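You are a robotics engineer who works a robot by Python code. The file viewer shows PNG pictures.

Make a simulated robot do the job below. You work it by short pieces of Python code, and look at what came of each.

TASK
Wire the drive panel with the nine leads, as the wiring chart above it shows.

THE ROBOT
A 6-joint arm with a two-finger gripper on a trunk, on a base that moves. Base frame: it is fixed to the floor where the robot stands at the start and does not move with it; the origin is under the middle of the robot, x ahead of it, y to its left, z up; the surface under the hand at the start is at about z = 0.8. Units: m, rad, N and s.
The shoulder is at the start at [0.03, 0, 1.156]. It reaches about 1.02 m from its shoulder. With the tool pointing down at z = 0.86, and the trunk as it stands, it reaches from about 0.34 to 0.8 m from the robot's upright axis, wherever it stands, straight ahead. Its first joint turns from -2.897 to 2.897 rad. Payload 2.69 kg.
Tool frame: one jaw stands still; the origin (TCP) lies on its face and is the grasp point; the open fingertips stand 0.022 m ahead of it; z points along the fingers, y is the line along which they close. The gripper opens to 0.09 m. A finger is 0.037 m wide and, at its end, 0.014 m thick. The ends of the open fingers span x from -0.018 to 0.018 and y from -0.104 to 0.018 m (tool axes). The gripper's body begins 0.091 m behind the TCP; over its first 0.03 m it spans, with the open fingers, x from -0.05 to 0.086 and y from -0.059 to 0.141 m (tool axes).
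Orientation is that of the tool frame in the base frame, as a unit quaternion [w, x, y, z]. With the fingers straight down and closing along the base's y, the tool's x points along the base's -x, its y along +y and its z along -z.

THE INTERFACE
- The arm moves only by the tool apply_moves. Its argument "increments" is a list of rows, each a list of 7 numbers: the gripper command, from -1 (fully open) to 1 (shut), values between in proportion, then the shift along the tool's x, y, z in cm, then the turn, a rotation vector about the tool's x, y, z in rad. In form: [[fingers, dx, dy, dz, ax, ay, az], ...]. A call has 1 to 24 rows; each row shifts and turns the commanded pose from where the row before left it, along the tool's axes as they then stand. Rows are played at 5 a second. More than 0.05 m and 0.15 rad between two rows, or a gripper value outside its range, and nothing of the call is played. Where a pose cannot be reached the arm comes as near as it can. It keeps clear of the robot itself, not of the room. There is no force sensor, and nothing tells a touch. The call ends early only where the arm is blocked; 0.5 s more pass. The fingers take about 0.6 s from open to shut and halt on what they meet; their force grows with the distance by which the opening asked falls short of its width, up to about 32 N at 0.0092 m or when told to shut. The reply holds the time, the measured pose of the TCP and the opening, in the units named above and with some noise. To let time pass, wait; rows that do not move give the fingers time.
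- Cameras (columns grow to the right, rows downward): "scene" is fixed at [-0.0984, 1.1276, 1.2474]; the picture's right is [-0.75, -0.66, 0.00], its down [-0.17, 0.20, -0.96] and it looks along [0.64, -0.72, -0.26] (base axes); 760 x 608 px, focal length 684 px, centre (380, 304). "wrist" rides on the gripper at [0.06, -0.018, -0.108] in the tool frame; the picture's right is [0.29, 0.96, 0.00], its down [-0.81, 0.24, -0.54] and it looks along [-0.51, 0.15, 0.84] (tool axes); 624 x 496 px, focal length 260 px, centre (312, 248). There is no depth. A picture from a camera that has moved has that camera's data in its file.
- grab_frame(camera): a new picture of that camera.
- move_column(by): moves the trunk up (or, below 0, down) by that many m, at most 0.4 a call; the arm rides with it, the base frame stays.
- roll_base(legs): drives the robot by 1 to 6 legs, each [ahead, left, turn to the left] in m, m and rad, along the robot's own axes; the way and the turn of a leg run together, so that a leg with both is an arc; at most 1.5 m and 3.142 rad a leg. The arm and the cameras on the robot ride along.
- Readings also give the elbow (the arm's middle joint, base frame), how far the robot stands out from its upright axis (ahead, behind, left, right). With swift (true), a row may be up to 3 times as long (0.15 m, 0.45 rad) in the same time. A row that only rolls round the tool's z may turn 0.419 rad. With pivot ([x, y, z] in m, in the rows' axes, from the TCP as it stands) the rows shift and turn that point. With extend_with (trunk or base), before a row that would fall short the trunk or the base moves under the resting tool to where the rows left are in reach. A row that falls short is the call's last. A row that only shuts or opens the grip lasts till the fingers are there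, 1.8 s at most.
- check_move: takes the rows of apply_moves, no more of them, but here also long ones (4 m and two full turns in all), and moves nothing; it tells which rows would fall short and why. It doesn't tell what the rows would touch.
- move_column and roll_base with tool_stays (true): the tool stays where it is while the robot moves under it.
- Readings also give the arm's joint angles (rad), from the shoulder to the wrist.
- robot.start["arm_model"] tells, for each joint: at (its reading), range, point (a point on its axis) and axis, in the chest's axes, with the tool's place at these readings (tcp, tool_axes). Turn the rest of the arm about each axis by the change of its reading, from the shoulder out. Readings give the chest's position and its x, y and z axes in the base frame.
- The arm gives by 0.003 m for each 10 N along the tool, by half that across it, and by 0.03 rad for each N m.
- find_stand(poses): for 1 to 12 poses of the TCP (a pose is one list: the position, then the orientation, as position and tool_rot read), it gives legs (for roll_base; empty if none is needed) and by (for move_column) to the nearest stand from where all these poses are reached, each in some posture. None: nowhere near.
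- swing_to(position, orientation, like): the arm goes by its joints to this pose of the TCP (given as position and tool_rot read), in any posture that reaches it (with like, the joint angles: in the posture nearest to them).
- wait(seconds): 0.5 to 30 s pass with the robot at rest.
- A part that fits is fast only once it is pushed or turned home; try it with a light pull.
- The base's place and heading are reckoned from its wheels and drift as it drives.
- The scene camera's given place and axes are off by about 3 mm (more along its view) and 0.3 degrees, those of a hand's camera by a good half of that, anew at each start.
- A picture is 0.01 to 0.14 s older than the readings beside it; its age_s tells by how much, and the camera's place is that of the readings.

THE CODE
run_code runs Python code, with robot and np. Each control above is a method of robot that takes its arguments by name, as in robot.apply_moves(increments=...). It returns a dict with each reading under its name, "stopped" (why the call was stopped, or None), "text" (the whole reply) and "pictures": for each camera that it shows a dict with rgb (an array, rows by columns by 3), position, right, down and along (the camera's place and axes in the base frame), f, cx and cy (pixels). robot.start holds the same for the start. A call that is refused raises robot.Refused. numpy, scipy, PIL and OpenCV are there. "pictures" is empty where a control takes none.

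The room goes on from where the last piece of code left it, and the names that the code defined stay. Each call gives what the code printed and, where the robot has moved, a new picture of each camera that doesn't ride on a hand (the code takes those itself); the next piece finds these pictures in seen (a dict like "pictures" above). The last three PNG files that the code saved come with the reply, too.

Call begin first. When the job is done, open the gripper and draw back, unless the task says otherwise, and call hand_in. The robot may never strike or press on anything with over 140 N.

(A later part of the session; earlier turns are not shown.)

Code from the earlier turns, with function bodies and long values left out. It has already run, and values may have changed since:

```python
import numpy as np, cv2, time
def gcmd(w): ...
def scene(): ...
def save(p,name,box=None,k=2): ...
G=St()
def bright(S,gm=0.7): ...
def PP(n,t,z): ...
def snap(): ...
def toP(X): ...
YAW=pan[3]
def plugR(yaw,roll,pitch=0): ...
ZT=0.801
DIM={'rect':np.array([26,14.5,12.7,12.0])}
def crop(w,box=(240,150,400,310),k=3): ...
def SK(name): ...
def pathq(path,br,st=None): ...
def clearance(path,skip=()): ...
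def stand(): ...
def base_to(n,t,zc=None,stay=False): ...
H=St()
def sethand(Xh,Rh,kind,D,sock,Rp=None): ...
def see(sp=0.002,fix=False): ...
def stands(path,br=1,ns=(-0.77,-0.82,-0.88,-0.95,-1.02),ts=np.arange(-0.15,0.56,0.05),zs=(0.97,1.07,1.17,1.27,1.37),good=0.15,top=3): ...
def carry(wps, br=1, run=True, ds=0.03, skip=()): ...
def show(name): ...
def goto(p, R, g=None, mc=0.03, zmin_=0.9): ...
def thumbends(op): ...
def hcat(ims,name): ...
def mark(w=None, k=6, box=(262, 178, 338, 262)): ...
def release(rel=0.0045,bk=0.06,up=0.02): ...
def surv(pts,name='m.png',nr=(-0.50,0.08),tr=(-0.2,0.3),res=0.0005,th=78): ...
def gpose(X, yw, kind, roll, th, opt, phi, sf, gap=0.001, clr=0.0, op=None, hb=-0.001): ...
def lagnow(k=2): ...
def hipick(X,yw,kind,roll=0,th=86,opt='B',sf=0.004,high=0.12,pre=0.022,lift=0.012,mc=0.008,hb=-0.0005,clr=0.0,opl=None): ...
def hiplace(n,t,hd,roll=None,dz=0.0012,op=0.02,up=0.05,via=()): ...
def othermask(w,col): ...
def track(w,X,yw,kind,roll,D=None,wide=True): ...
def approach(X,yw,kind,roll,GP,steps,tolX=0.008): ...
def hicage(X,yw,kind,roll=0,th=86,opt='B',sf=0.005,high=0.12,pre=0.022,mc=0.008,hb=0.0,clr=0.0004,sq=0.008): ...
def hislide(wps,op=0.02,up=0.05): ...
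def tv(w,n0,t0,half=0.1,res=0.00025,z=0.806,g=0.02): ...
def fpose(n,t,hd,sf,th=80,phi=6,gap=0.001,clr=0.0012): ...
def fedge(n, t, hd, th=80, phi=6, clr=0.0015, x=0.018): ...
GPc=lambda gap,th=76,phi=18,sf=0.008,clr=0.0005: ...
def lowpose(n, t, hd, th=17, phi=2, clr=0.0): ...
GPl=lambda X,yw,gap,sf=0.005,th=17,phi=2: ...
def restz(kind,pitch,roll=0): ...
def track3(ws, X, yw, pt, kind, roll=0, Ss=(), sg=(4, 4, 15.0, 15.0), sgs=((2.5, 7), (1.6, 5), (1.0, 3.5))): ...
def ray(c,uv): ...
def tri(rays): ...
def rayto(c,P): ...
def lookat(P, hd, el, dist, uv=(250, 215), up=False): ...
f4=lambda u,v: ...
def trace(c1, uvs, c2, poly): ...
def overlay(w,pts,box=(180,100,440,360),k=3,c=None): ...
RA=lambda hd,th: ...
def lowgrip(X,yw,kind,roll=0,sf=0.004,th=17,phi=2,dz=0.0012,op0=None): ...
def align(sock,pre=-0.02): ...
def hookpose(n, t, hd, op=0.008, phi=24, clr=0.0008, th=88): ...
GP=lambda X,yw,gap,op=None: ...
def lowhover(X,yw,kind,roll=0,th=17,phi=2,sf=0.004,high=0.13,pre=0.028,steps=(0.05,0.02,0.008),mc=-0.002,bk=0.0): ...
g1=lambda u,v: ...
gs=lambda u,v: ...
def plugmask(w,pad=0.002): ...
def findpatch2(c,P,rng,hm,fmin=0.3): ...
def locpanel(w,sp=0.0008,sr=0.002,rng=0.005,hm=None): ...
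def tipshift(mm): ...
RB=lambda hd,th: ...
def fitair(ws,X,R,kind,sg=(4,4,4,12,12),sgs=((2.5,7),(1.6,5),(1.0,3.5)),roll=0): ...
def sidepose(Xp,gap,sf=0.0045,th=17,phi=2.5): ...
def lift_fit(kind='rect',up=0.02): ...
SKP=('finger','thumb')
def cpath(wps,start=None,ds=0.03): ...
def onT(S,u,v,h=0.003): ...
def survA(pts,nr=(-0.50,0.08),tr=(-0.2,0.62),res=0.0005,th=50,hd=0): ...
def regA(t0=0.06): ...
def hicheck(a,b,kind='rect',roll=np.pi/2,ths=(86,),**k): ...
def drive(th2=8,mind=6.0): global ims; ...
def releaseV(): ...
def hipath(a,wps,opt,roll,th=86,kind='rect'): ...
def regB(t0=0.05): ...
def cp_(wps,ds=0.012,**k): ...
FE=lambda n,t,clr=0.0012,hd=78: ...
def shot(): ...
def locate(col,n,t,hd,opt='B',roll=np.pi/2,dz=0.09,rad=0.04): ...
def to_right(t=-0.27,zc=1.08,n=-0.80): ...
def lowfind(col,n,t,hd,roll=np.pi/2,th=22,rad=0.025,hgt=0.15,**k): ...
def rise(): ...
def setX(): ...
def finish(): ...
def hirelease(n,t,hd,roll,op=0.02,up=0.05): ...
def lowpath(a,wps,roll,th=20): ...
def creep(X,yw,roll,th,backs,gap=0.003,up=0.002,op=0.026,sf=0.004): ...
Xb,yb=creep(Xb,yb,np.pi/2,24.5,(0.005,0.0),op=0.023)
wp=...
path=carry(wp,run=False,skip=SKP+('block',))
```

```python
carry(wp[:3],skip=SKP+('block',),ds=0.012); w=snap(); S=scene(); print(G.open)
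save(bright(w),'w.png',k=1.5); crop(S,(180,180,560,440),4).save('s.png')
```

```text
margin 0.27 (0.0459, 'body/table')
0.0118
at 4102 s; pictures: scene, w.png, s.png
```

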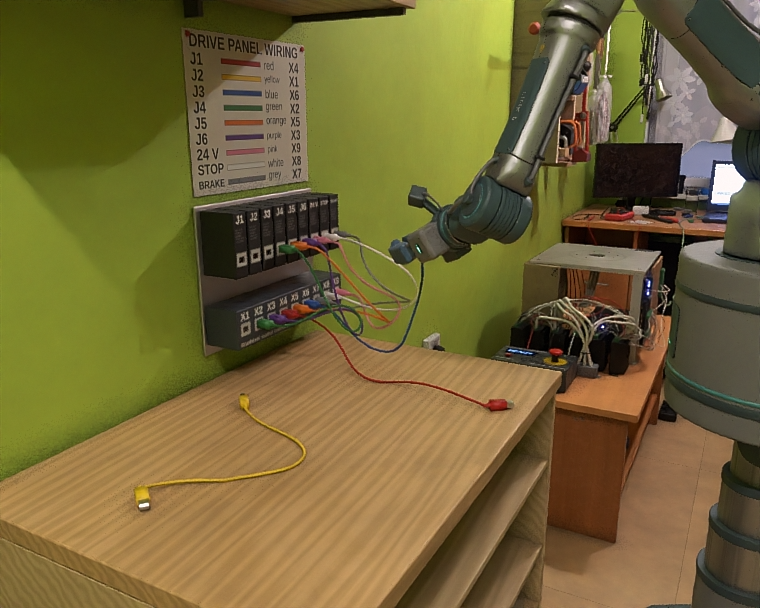

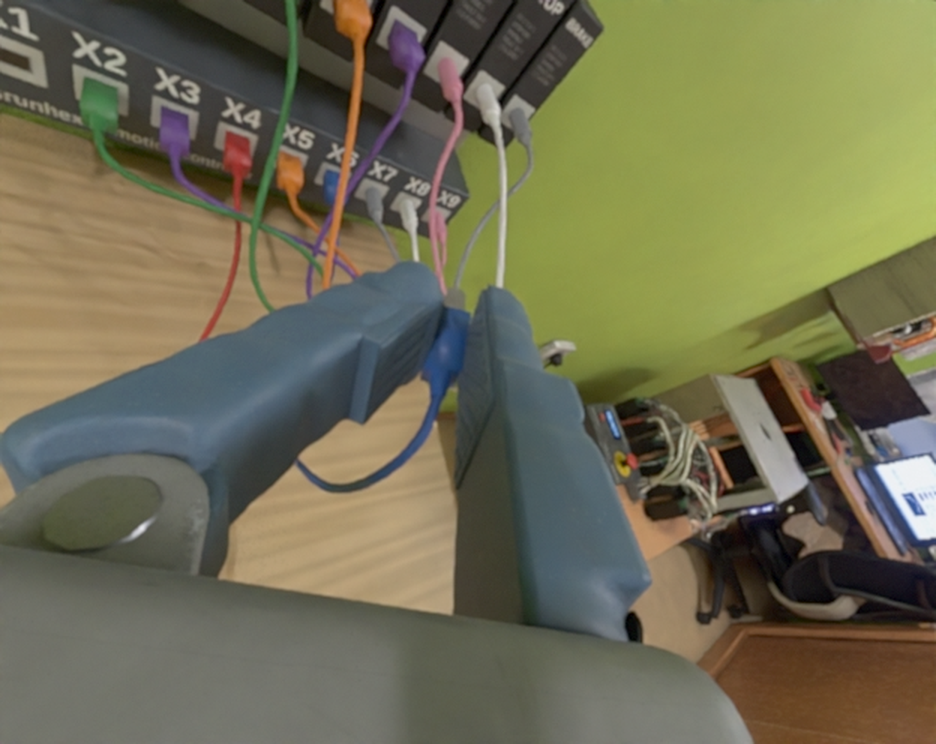

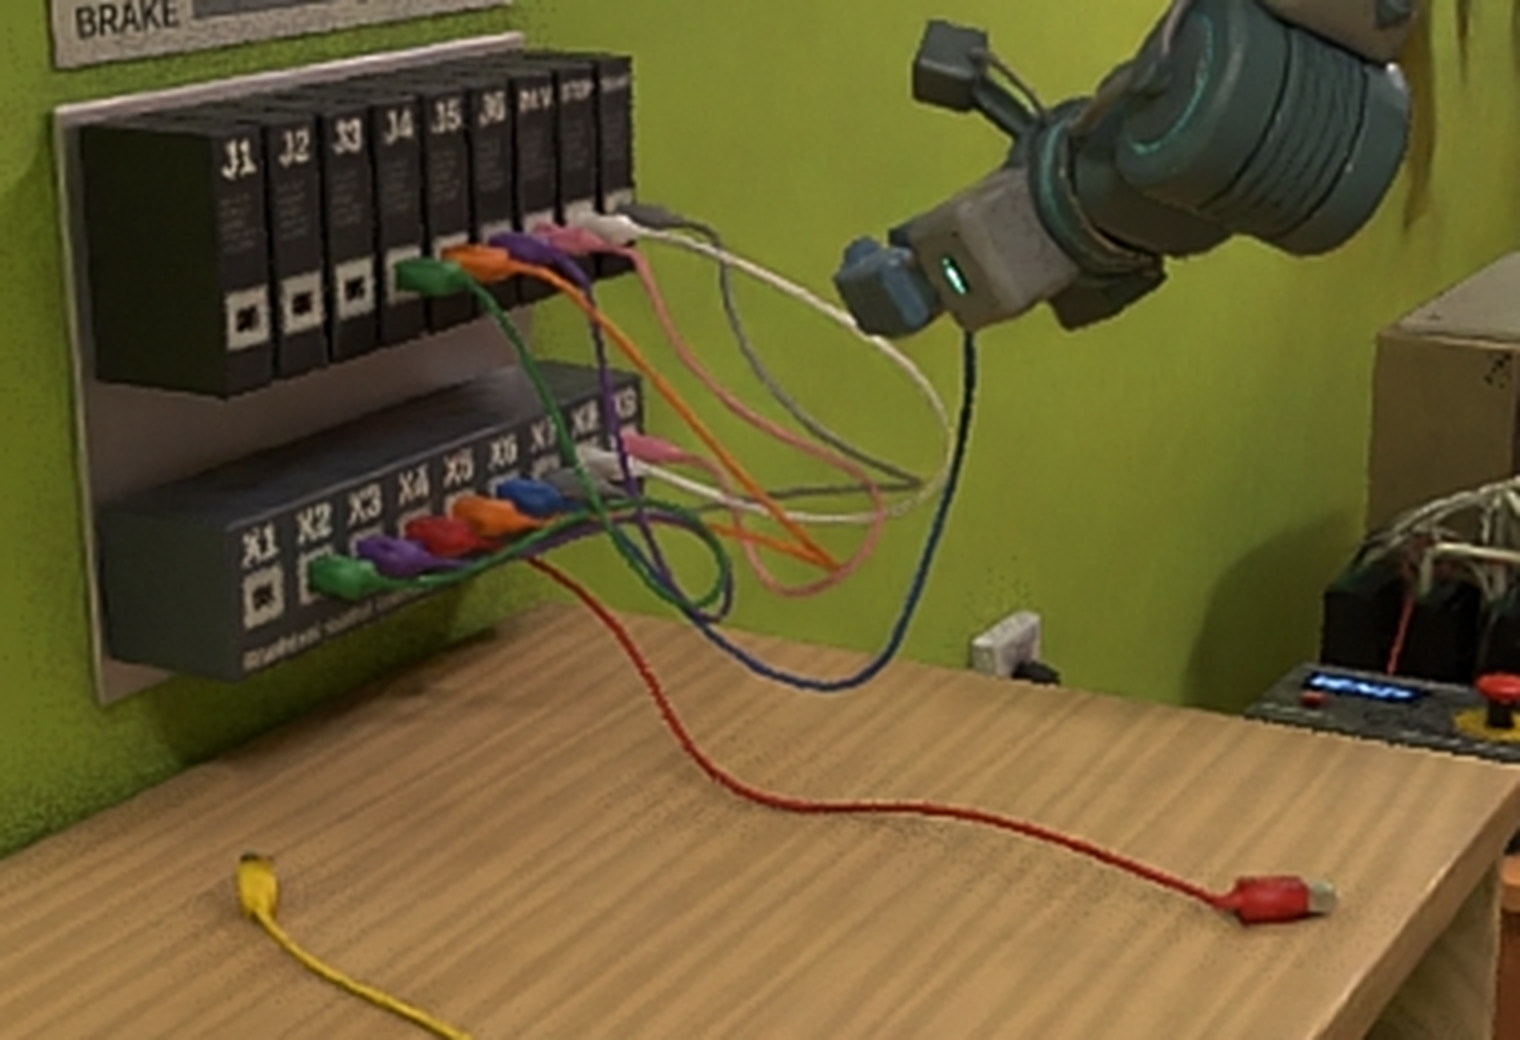

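```python
carry(wp[3:],skip=SKP,ds=0.012); sethand(H.X,H.R,'rect',DIM['rect'],'J3',plugR(YAW,0)); H.Wd=0.0127
print(see(0.004,True)); print(see(0.004,True)); S=scene()
hcat([mark(k=4),crop(bright(H.w,0.7),(120,60,500,400),2)],'w.png'); crop(S,(180,180,560,440),4).save('s.png')
```

```text
margin 0.64 (0.1155, 'body/X2')
tip [-25.6   0.3   0.3] lag [2.  0.3 0. ] rot [-1. -5.  2.] k 9 rms 0.08 open 0.0118
tip [-25.6   0.3   0.3] lag [ 2.1  0.2 -0. ] rot [-1. -6.  2.] k 9 rms 0.08 open 0.0118
at 4108 s; pictures: scene, w.png, s.png
```

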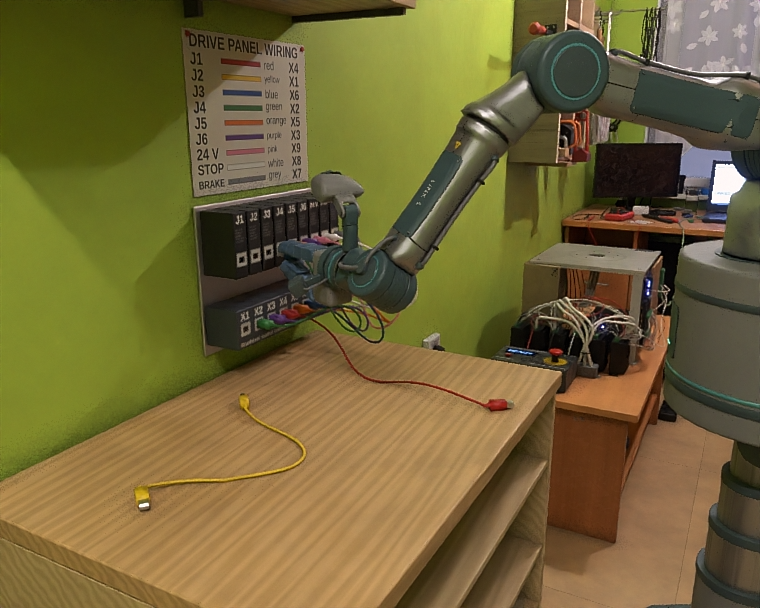

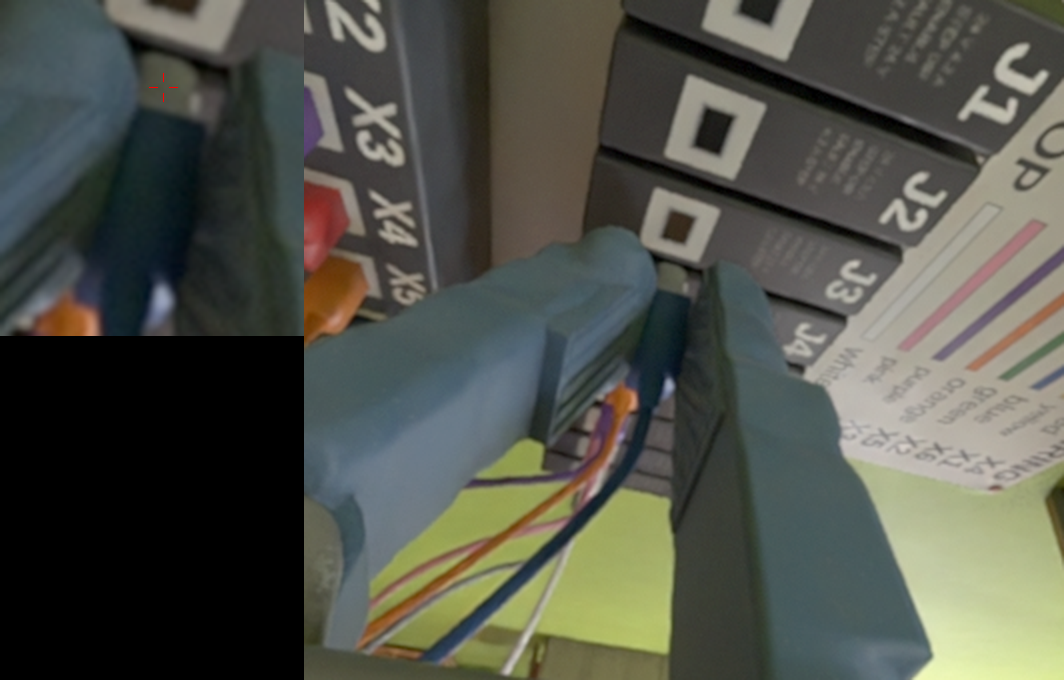

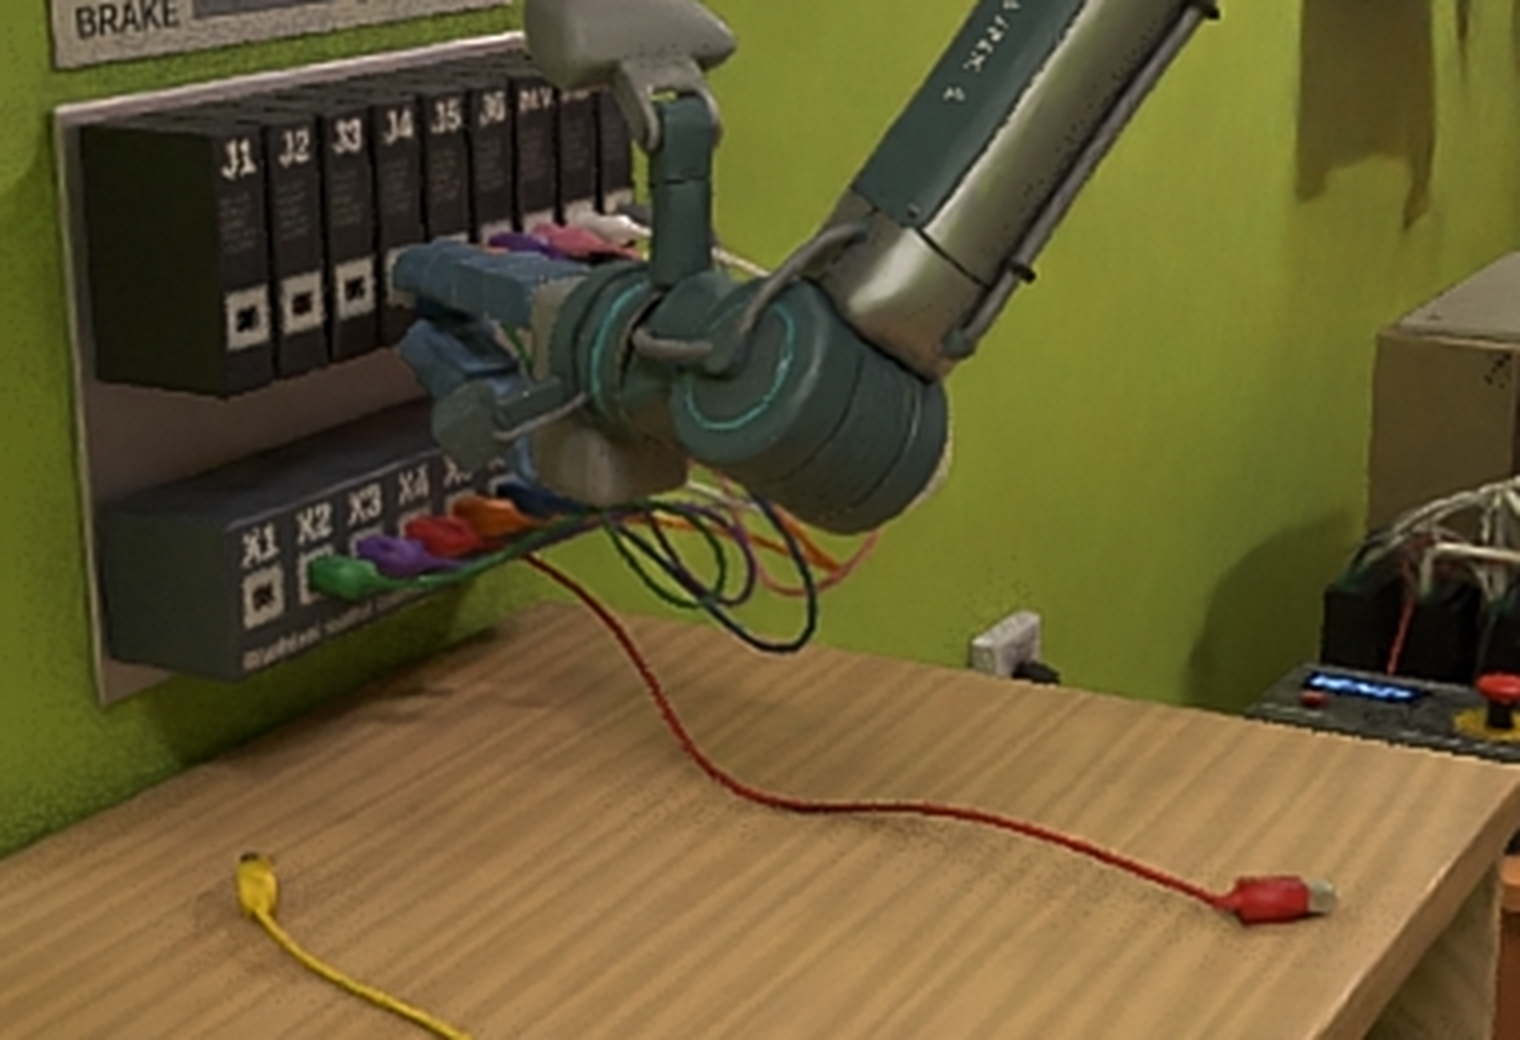

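```python
align('J3')
```

```text
tip [-20.3  -0.6   1. ] lag [1.5 1.4 0.8] rot [-2. -4.  2.] k 9 rms 0.08 open 0.0118
2 tip [-8.7  0.4 -0.4] lag [0.8 1.6 0.6] rot [-3. -3.  2.] k 8 rms 0.08 open 0.0118
1 tip [-4.2  0.3 -0.4] lag [1.1 1.9 0.3] rot [-3. -3.  1.] k 8 rms 0.09 open 0.0118
at 4112 s; pictures: scene, w.png
```

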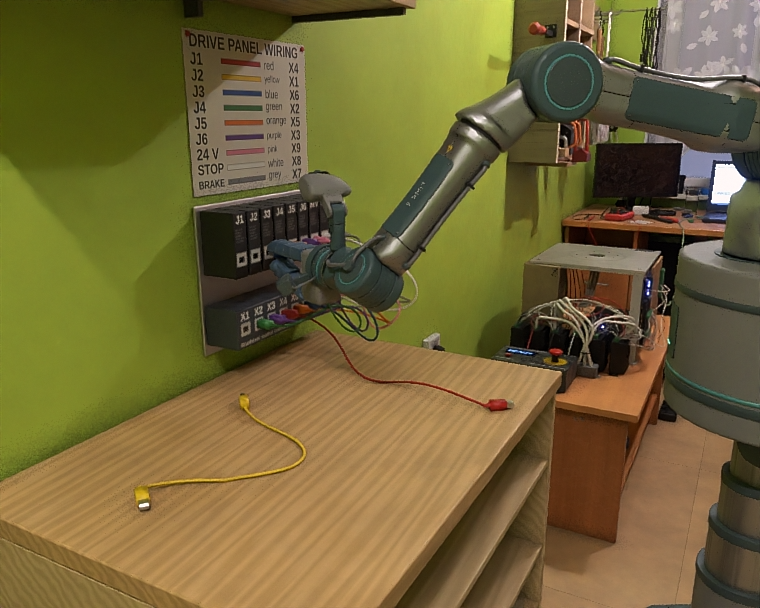

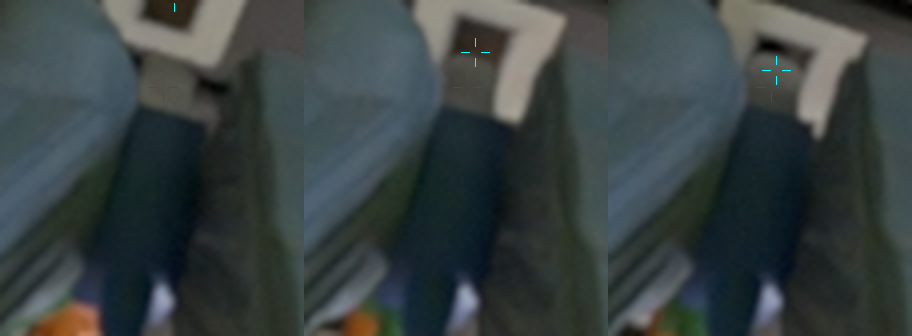

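```python
print(finish())
```

```text
tip [-2.5  0.5 -0.3] lag [0.8 2.1 0.3] rot [-3. -3.  1.] k 8 rms 0.09 open 0.0118 dlag [-0.3  0.2  0. ] corner -12.6
tip [-0.5  0.8 -0.3] lag [0.8 2.3 0.3] rot [-3. -4.  2.] k 8 rms 0.10 open 0.0118 dlag [-0.3  0.5  0.1] corner -10.7
tip [1.2 0.2 0.2] lag [0.5 1.8 0.7] rot [-3. -6.  1.] k 8 rms 0.10 open 0.0118 dlag [-0.6 -0.1  0.4] corner -8.9
tip [ 2.1 -0.   0.1] lag [-0.6  1.7  0.6] rot [-4. -7. -1.] k 8 rms 0.10 open 0.0118 dlag [-1.7 -0.2  0.3] corner -8.0
tip [ 3.8 -0.1  0.1] lag [-0.9  1.6  0.6] rot [-4. -7. -1.] k 8 rms 0.10 open 0.0118 dlag [-2.  -0.3  0.3] corner -6.3
tip [ 6.  -0.1  0.2] lag [-0.7  1.5  0.7] rot [-3. -6. -1.] k 7 rms 0.11 open 0.0118 dlag [-1.9 -0.3  0.4] corner -4.2
tip [ 6.6 -0.1  0.1] lag [-2.1  1.8  0.6] rot [-4. -6. -5.] k 7 rms 0.11 open 0.0118 dlag [-3.2 -0.1  0.4] corner -3.4
tip [ 7.5 -0.1  0.1] lag [-3.1  1.8  0.6] rot [-5. -6. -6.] k 7 rms 0.13 open 0.0118 dlag [-4.2 -0.1  0.3] corner -2.5
before closing tip [ 7.  -0.1 -0.3] lag [0.7 1.9 0.1] rot [-4.  2. -6.] k 8 rms 0.11 open 0.0180
closed 0.012 0.0115 tip [ 6.7 -0.1  0.4] lag [0.4 2.  0.5] rot [-2. -6. -8.] k 8 rms 0.09 open 0.0115 corner -6.6
tip [ 6.6 -0.   0.3] lag [-1.2  1.9  0.4] rot [-4. -8. -5.] k 9 rms 0.12 open 0.0115 dlag [-1.6 -0.1 -0.1] corner -6.8
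tip [ 6.6 -0.   0.3] lag [-2.7  1.9  0.4] rot [-4. -7. -5.] k 8 rms 0.11 open 0.0115 dlag [-3.1 -0.1 -0.2] corner -6.8
tip [6.9 0.1 0.2] lag [-3.9  2.   0.3] rot [-4. -7. -6.] k 9 rms 0.12 open 0.0115 dlag [-4.3  0.1 -0.2] corner -6.5
tip [7.9 0.1 0.1] lag [-4.5  2.   0.3] rot [-4. -6. -4.] k 8 rms 0.10 open 0.0115 dlag [-4.9  0.  -0.3] corner -5.6
tip [10.4  0.1  0. ] lag [-3.4  2.1  0.1] rot [-4. -8. -5.] k 8 rms 0.11 open 0.0115 dlag [-3.8  0.1 -0.4] corner -3.0
tip [11.7  0.1  0. ] lag [-3.6  2.   0.3] rot [-3. -4. -5.] k 8 rms 0.10 open 0.0115 dlag [-4.   0.  -0.3] corner -1.7
tip [11.9  0.1  0. ] lag [-4.9  2.   0.3] rot [-4. -4. -4.] k 8 rms 0.10 open 0.0115 dlag [-5.3  0.  -0.3] corner -1.5
tip [12.   0.1  0. ] lag [-6.3  2.   0.3] rot [-4. -4. -5.] k 8 rms 0.09 open 0.0115 dlag [-6.7  0.1 -0.3] corner -1.4
tip [12.   0.1 -0. ] lag [-7.8  2.   0.2] rot [-4. -4. -4.] k 7 rms 0.10 open 0.0115 dlag [-8.2  0.1 -0.3] corner -1.4
True
home 12.0, unloaded 12.0, pulled 12.0 dlag [ 1.6 -0.1 -0.4]
again home 12.0
0.005555718768421869
{'X8': 'white', 'J8': 'white', 'X7': 'grey', 'J9': 'grey', 'X9': 'pink', 'J7': 'pink', 'X6': 'blue', 'X5': 'orange', 'X4': 'red', 'X3': 'purple', 'J6': 'purple', 'J5': 'orange', 'X2': 'green', 'J4': 'green', 'J3': 'blue'} [-0.0681  0.1352  1.0319]
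True
at 4135 s; pictures: scene, f.png, w.png
```

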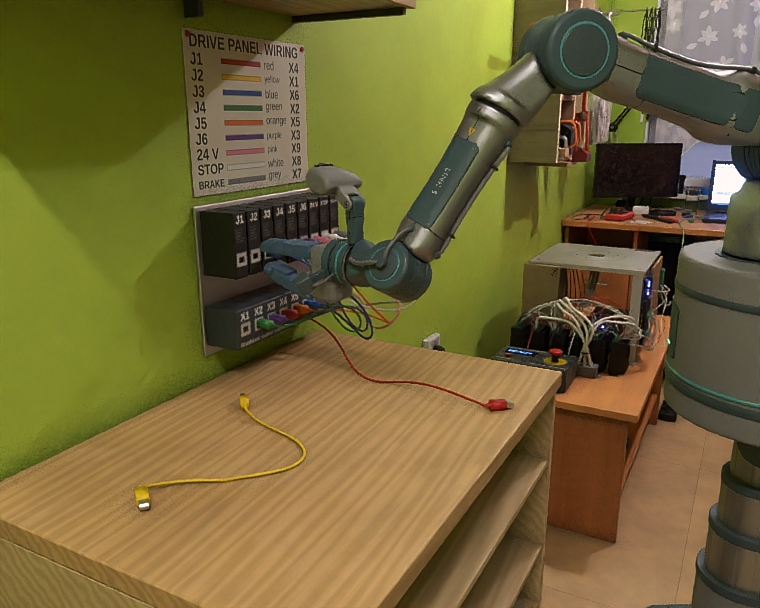

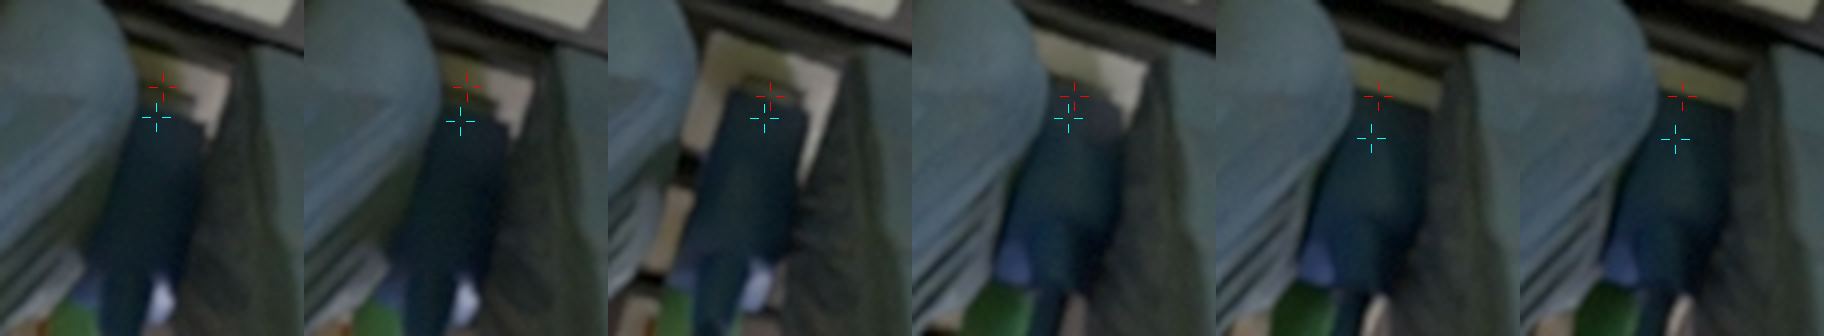

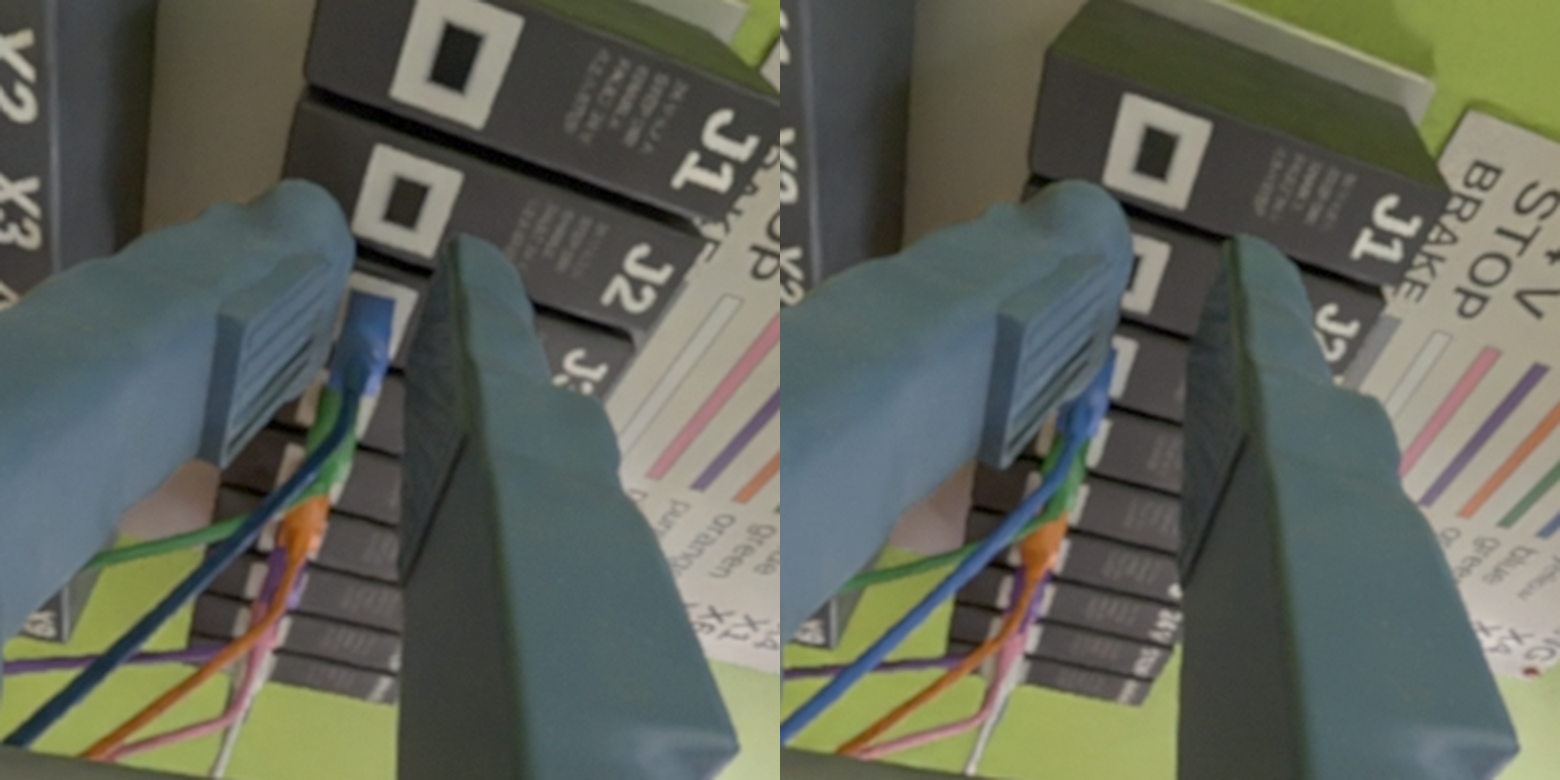

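```python
rise()
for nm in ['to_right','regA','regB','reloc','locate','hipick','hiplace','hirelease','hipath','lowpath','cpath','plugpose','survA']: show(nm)
print(toP(G.cp))
```

```text
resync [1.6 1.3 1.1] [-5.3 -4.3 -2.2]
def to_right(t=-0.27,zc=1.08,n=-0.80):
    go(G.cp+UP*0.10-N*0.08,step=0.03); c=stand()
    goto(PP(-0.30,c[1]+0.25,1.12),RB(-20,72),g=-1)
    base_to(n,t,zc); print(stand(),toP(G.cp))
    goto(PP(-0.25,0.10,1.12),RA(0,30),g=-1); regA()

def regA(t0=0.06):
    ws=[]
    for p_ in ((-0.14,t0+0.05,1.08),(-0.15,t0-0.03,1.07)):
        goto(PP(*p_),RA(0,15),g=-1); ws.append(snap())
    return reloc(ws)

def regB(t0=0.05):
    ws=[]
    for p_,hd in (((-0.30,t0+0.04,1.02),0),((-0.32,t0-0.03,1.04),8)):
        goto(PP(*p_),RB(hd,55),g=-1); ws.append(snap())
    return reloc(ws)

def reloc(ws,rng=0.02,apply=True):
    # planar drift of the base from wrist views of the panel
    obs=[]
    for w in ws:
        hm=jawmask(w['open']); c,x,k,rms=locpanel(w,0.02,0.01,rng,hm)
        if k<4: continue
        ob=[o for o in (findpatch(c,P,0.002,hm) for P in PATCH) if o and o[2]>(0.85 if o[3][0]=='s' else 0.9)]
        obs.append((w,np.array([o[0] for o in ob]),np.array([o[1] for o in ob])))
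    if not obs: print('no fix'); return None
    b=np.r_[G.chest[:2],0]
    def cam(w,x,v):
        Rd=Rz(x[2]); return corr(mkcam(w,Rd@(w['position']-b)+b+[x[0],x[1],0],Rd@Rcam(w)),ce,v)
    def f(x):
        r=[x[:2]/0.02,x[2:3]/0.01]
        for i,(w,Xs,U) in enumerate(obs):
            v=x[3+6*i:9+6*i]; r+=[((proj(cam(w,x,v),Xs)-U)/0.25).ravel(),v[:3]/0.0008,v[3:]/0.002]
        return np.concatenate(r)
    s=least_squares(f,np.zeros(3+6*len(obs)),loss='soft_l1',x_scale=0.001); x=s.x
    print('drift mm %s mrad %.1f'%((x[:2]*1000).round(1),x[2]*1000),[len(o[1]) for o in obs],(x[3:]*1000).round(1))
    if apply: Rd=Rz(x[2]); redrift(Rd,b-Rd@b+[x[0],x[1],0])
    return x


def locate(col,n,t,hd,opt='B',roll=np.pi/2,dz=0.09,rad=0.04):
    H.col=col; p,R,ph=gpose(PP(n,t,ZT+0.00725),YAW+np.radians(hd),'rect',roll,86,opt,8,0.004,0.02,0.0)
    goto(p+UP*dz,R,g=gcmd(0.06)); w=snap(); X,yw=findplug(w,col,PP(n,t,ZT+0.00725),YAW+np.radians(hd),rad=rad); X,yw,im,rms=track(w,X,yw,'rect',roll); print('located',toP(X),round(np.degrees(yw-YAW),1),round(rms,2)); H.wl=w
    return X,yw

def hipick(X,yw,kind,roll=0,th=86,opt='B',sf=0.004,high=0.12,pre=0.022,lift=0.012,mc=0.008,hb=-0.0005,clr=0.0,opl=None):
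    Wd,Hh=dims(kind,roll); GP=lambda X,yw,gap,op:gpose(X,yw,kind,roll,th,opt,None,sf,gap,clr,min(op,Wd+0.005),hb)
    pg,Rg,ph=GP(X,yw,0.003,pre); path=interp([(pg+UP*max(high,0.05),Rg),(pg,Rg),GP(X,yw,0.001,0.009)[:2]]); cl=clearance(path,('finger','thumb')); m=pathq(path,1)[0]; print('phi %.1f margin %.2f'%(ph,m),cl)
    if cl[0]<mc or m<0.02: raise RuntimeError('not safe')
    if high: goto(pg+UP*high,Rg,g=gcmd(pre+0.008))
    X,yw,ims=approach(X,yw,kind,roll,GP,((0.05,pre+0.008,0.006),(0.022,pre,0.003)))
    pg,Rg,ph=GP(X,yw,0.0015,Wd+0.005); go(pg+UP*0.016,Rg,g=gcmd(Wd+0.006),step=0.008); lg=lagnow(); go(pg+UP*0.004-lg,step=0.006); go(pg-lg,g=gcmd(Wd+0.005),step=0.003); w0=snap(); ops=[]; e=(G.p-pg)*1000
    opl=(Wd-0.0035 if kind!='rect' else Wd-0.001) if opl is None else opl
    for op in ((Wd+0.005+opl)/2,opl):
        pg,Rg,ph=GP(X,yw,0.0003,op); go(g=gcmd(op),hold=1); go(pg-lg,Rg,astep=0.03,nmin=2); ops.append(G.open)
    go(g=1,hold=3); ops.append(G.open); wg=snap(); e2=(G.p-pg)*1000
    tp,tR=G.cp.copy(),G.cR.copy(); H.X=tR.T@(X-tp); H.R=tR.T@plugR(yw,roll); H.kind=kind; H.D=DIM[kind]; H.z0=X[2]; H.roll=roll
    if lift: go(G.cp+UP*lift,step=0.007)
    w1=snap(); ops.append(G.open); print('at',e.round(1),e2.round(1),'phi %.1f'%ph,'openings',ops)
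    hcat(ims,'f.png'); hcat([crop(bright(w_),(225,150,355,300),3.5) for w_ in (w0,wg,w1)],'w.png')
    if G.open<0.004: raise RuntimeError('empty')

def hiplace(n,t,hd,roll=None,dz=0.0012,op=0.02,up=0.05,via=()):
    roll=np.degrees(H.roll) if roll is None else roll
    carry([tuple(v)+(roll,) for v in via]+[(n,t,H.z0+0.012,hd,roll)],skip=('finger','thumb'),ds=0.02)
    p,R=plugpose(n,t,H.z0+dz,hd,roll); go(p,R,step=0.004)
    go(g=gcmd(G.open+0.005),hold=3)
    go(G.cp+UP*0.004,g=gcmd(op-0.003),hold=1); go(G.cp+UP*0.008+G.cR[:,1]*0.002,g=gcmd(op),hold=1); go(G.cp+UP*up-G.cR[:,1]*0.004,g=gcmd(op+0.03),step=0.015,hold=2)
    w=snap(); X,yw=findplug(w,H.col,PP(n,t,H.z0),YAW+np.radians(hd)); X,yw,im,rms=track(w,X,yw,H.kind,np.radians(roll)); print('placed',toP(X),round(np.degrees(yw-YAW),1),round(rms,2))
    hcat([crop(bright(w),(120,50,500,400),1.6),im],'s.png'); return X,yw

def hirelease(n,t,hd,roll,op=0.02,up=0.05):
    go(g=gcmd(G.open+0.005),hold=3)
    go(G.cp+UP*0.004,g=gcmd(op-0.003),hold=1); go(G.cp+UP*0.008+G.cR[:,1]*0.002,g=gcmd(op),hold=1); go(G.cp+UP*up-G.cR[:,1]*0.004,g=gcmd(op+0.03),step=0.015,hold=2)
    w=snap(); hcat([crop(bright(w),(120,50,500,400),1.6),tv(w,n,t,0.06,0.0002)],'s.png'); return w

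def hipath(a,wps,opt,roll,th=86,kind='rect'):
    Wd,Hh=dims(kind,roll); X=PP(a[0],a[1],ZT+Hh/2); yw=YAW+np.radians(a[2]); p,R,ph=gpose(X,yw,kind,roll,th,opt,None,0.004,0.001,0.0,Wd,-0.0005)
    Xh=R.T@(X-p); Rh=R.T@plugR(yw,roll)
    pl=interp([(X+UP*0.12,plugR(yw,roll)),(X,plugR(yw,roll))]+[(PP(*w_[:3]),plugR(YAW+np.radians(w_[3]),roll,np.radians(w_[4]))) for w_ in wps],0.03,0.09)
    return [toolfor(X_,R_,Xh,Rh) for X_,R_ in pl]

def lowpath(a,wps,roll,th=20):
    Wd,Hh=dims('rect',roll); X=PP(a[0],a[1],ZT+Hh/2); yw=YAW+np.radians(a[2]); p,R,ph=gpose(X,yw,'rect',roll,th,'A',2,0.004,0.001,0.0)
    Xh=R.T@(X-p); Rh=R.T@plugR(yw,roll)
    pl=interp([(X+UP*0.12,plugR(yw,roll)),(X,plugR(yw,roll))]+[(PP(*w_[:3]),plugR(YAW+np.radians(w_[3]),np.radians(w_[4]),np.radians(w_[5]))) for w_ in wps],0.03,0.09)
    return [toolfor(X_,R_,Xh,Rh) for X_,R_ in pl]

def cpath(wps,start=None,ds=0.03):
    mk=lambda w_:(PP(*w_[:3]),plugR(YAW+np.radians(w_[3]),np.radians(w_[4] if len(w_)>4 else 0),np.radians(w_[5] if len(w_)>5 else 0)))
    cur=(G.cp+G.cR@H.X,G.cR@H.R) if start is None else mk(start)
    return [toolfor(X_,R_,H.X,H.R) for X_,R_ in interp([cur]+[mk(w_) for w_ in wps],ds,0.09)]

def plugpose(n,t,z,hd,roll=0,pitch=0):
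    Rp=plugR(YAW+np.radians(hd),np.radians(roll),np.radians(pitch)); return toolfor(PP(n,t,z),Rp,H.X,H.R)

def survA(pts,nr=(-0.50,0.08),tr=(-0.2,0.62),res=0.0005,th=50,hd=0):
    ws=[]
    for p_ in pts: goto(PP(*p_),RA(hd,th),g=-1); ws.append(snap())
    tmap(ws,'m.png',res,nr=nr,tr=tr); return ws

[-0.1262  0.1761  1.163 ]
at 4140 s; pictures: scene
```

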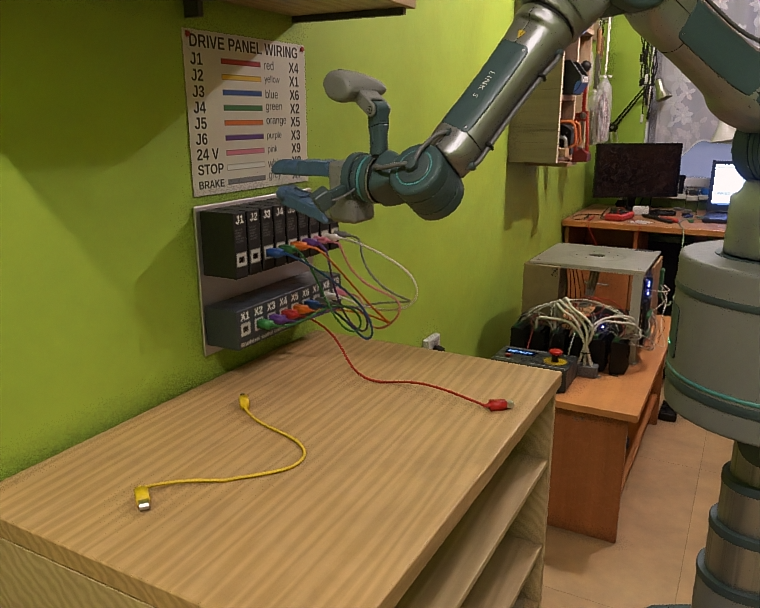

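```python
S=scene()
print(onT(S,244,401,0.007),onT(S,143,497,0.006),toP(SK('X1')))
wpA=[(-0.065,0.224,0.86,-40,90,0),(-0.09,0.19,0.92,-15,60,0),(-0.08,0.155,0.915,0,10,0),(-0.04,0.1444,0.894,0,0,0),(0.0,0.1444,0.894,0,0,0)]
pa=lowpath((-0.054,0.224,-44),wpA,np.pi/2,22)
print(pathq(pa,1)[0],clearance(pa,SKP+('block',)),clearance(pa,SKP))
for zc in (1.0,1.08,1.15,1.2): print(zc,pathq(pa,1,(stand()[0],stand()[1],zc))[0])
print(stands(pa))
```

```text
[-0.061   0.2304  0.808 ] [-0.1358  0.5083  0.807 ] [-0.      0.1444  0.894 ]
-9 (0.0259, 'body/table') (0.0104, 'block/table')
1.0 -9
1.08 -9
1.15 -9
1.2 -9
[(0.31, (-0.77, -0.15, 1.07)), (0.38, (-0.77, -0.1, 1.17)), (0.44, (-0.77, -0.15, 0.97))]
at 4140 s; pictures: none, as the robot has not moved
```

```python
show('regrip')
pa8=lowpath((-0.054,0.224,-44),[(0.0,0.1444,0.894,0,0,0)],np.pi/2,8)[-1:]
hv=[(PP(-0.054,0.224,ZT+0.15)-plugR(YAW+np.radians(-44),0)[:,0]*0.05,RA(-44,40))]
for t_ in (-0.18,-0.14,-0.10,-0.05):
    print(t_,[(zc,round(pathq(pa,1,(-0.78,t_,zc))[0],2),round(pathq(pa8,1,(-0.78,t_,zc))[0],2),round(pathq(hv,1,(-0.78,t_,zc))[0],2)) for zc in (1.0,1.05,1.1,1.2)])
```

```text
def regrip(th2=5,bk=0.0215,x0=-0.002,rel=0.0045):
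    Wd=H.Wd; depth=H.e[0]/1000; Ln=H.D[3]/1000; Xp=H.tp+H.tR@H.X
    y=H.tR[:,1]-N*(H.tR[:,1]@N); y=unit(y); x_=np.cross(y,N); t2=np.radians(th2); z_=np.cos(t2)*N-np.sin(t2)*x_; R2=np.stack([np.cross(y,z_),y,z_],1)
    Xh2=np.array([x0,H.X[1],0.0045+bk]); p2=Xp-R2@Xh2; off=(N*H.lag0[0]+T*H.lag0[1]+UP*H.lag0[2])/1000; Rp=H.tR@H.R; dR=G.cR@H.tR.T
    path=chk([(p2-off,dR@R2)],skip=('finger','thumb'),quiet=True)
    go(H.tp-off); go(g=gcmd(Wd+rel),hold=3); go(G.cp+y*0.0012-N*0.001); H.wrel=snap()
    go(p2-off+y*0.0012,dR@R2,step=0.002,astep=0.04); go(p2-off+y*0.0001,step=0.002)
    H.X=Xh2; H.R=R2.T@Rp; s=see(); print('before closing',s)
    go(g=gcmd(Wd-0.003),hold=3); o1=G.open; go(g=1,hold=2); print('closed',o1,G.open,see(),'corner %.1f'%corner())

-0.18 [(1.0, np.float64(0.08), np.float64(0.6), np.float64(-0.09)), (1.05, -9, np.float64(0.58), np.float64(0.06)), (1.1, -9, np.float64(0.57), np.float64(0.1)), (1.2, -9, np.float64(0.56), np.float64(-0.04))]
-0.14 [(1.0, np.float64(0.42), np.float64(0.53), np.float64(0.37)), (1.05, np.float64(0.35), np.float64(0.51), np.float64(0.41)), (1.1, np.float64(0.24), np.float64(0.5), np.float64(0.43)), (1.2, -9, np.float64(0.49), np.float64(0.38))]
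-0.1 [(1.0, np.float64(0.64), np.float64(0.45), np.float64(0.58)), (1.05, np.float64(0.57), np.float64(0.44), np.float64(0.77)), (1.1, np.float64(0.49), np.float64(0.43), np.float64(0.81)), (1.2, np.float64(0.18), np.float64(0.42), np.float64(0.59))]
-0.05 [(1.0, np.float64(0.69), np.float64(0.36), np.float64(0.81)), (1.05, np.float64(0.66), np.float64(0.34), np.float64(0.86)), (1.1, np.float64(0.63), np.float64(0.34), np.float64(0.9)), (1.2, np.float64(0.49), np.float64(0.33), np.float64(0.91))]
at 4140 s; pictures: none, as the robot has not moved
```

```python
goto(PP(-0.24,0.12,1.2),RA(0,25),g=-1)
base_to(-0.79,-0.10,1.10); print(stand(),toP(G.cp))
regA(0.12)
```

```text
[-0.7884 -0.1     1.1027] [-0.2284  0.2625  1.1003]
drift mm [-0.4  2.1] mrad 0.8 [18, 24] [-0.1 -0.4  0.3 -1.4 -0.5 -1.2  0.1  0.4 -1.8 -0.8  0.4  1.2]
at 4149 s; pictures: scene
```

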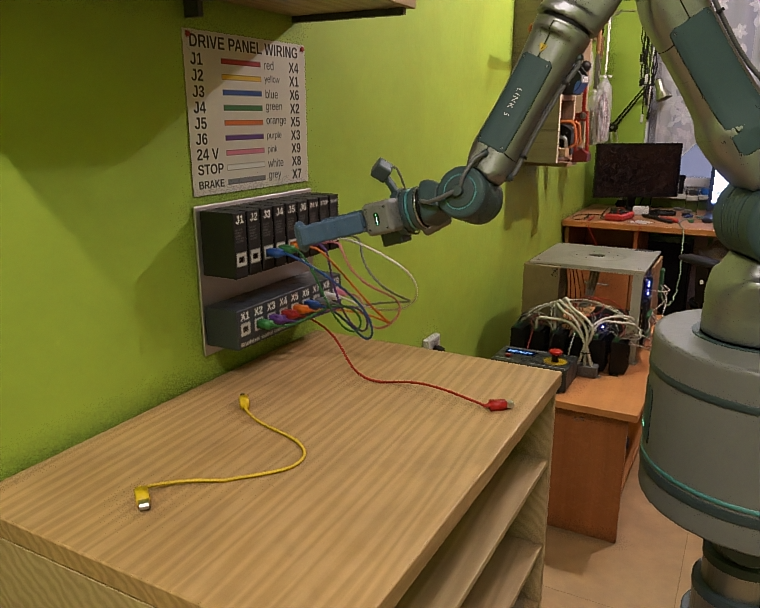

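```python
goto(PP(-0.13,0.28,1.07),RA(-25,30),g=gcmd(0.05))
X_,y_=lowfind('yellow',-0.054,0.224,-44,roll=np.pi/2,th=22,bk=0.01)
```

```text
[-0.0541  0.2235  0.8083] -45.1 0.21
margin 0.45 (0.0104, 'block/table')
0.05 [-0.0543  0.2251  0.8083] -46.5 0.32
0.02 [-0.0548  0.2243  0.8083] -45.2 0.23
0.008 [-0.0539  0.2243  0.8083] -44.6 0.24
at 4157 s; pictures: scene, f.png, w.png
```

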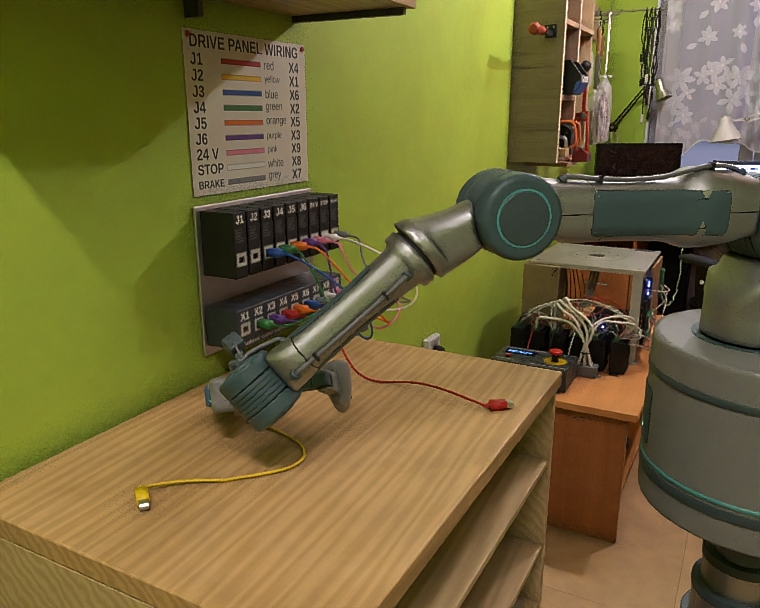

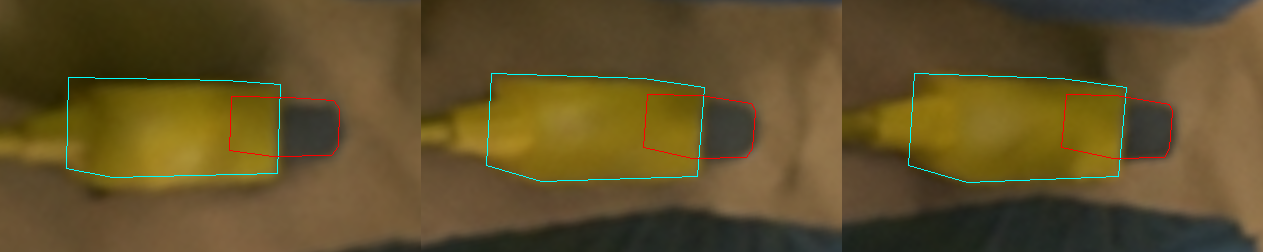

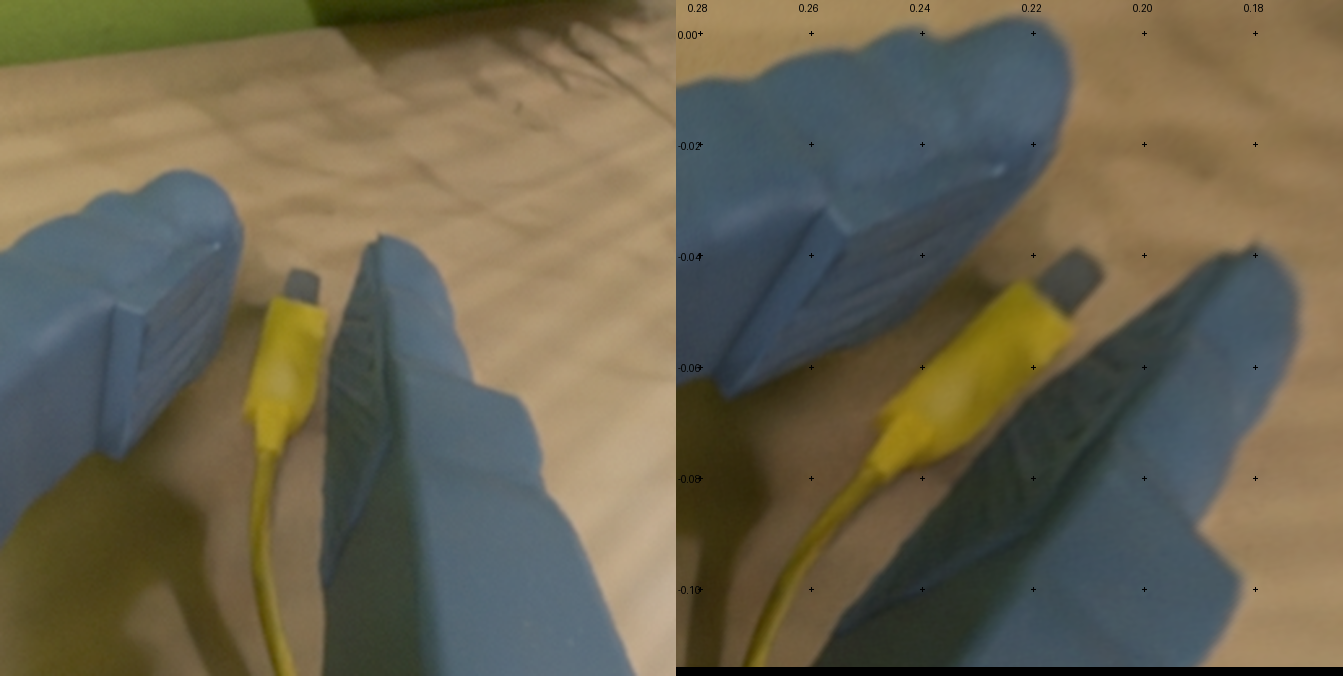

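```python
lowgrip(X_,y_,'rect',np.pi/2,sf=0.004,th=21,dz=0.0015)
if G.open>0.009: lift_fit()
```

```text
lag [0.1 1.4 1.8] at [ 1.8  0.3 -1.1]
[0.0133, 0.0123, 0.0118]
open 0.0118 fit [ 1.11 -0.31 -0.04 -2.4  -1.91  0.07] [-5.2 -6.7 25.1]
at 4166 s; pictures: scene, f.png, w.png
```

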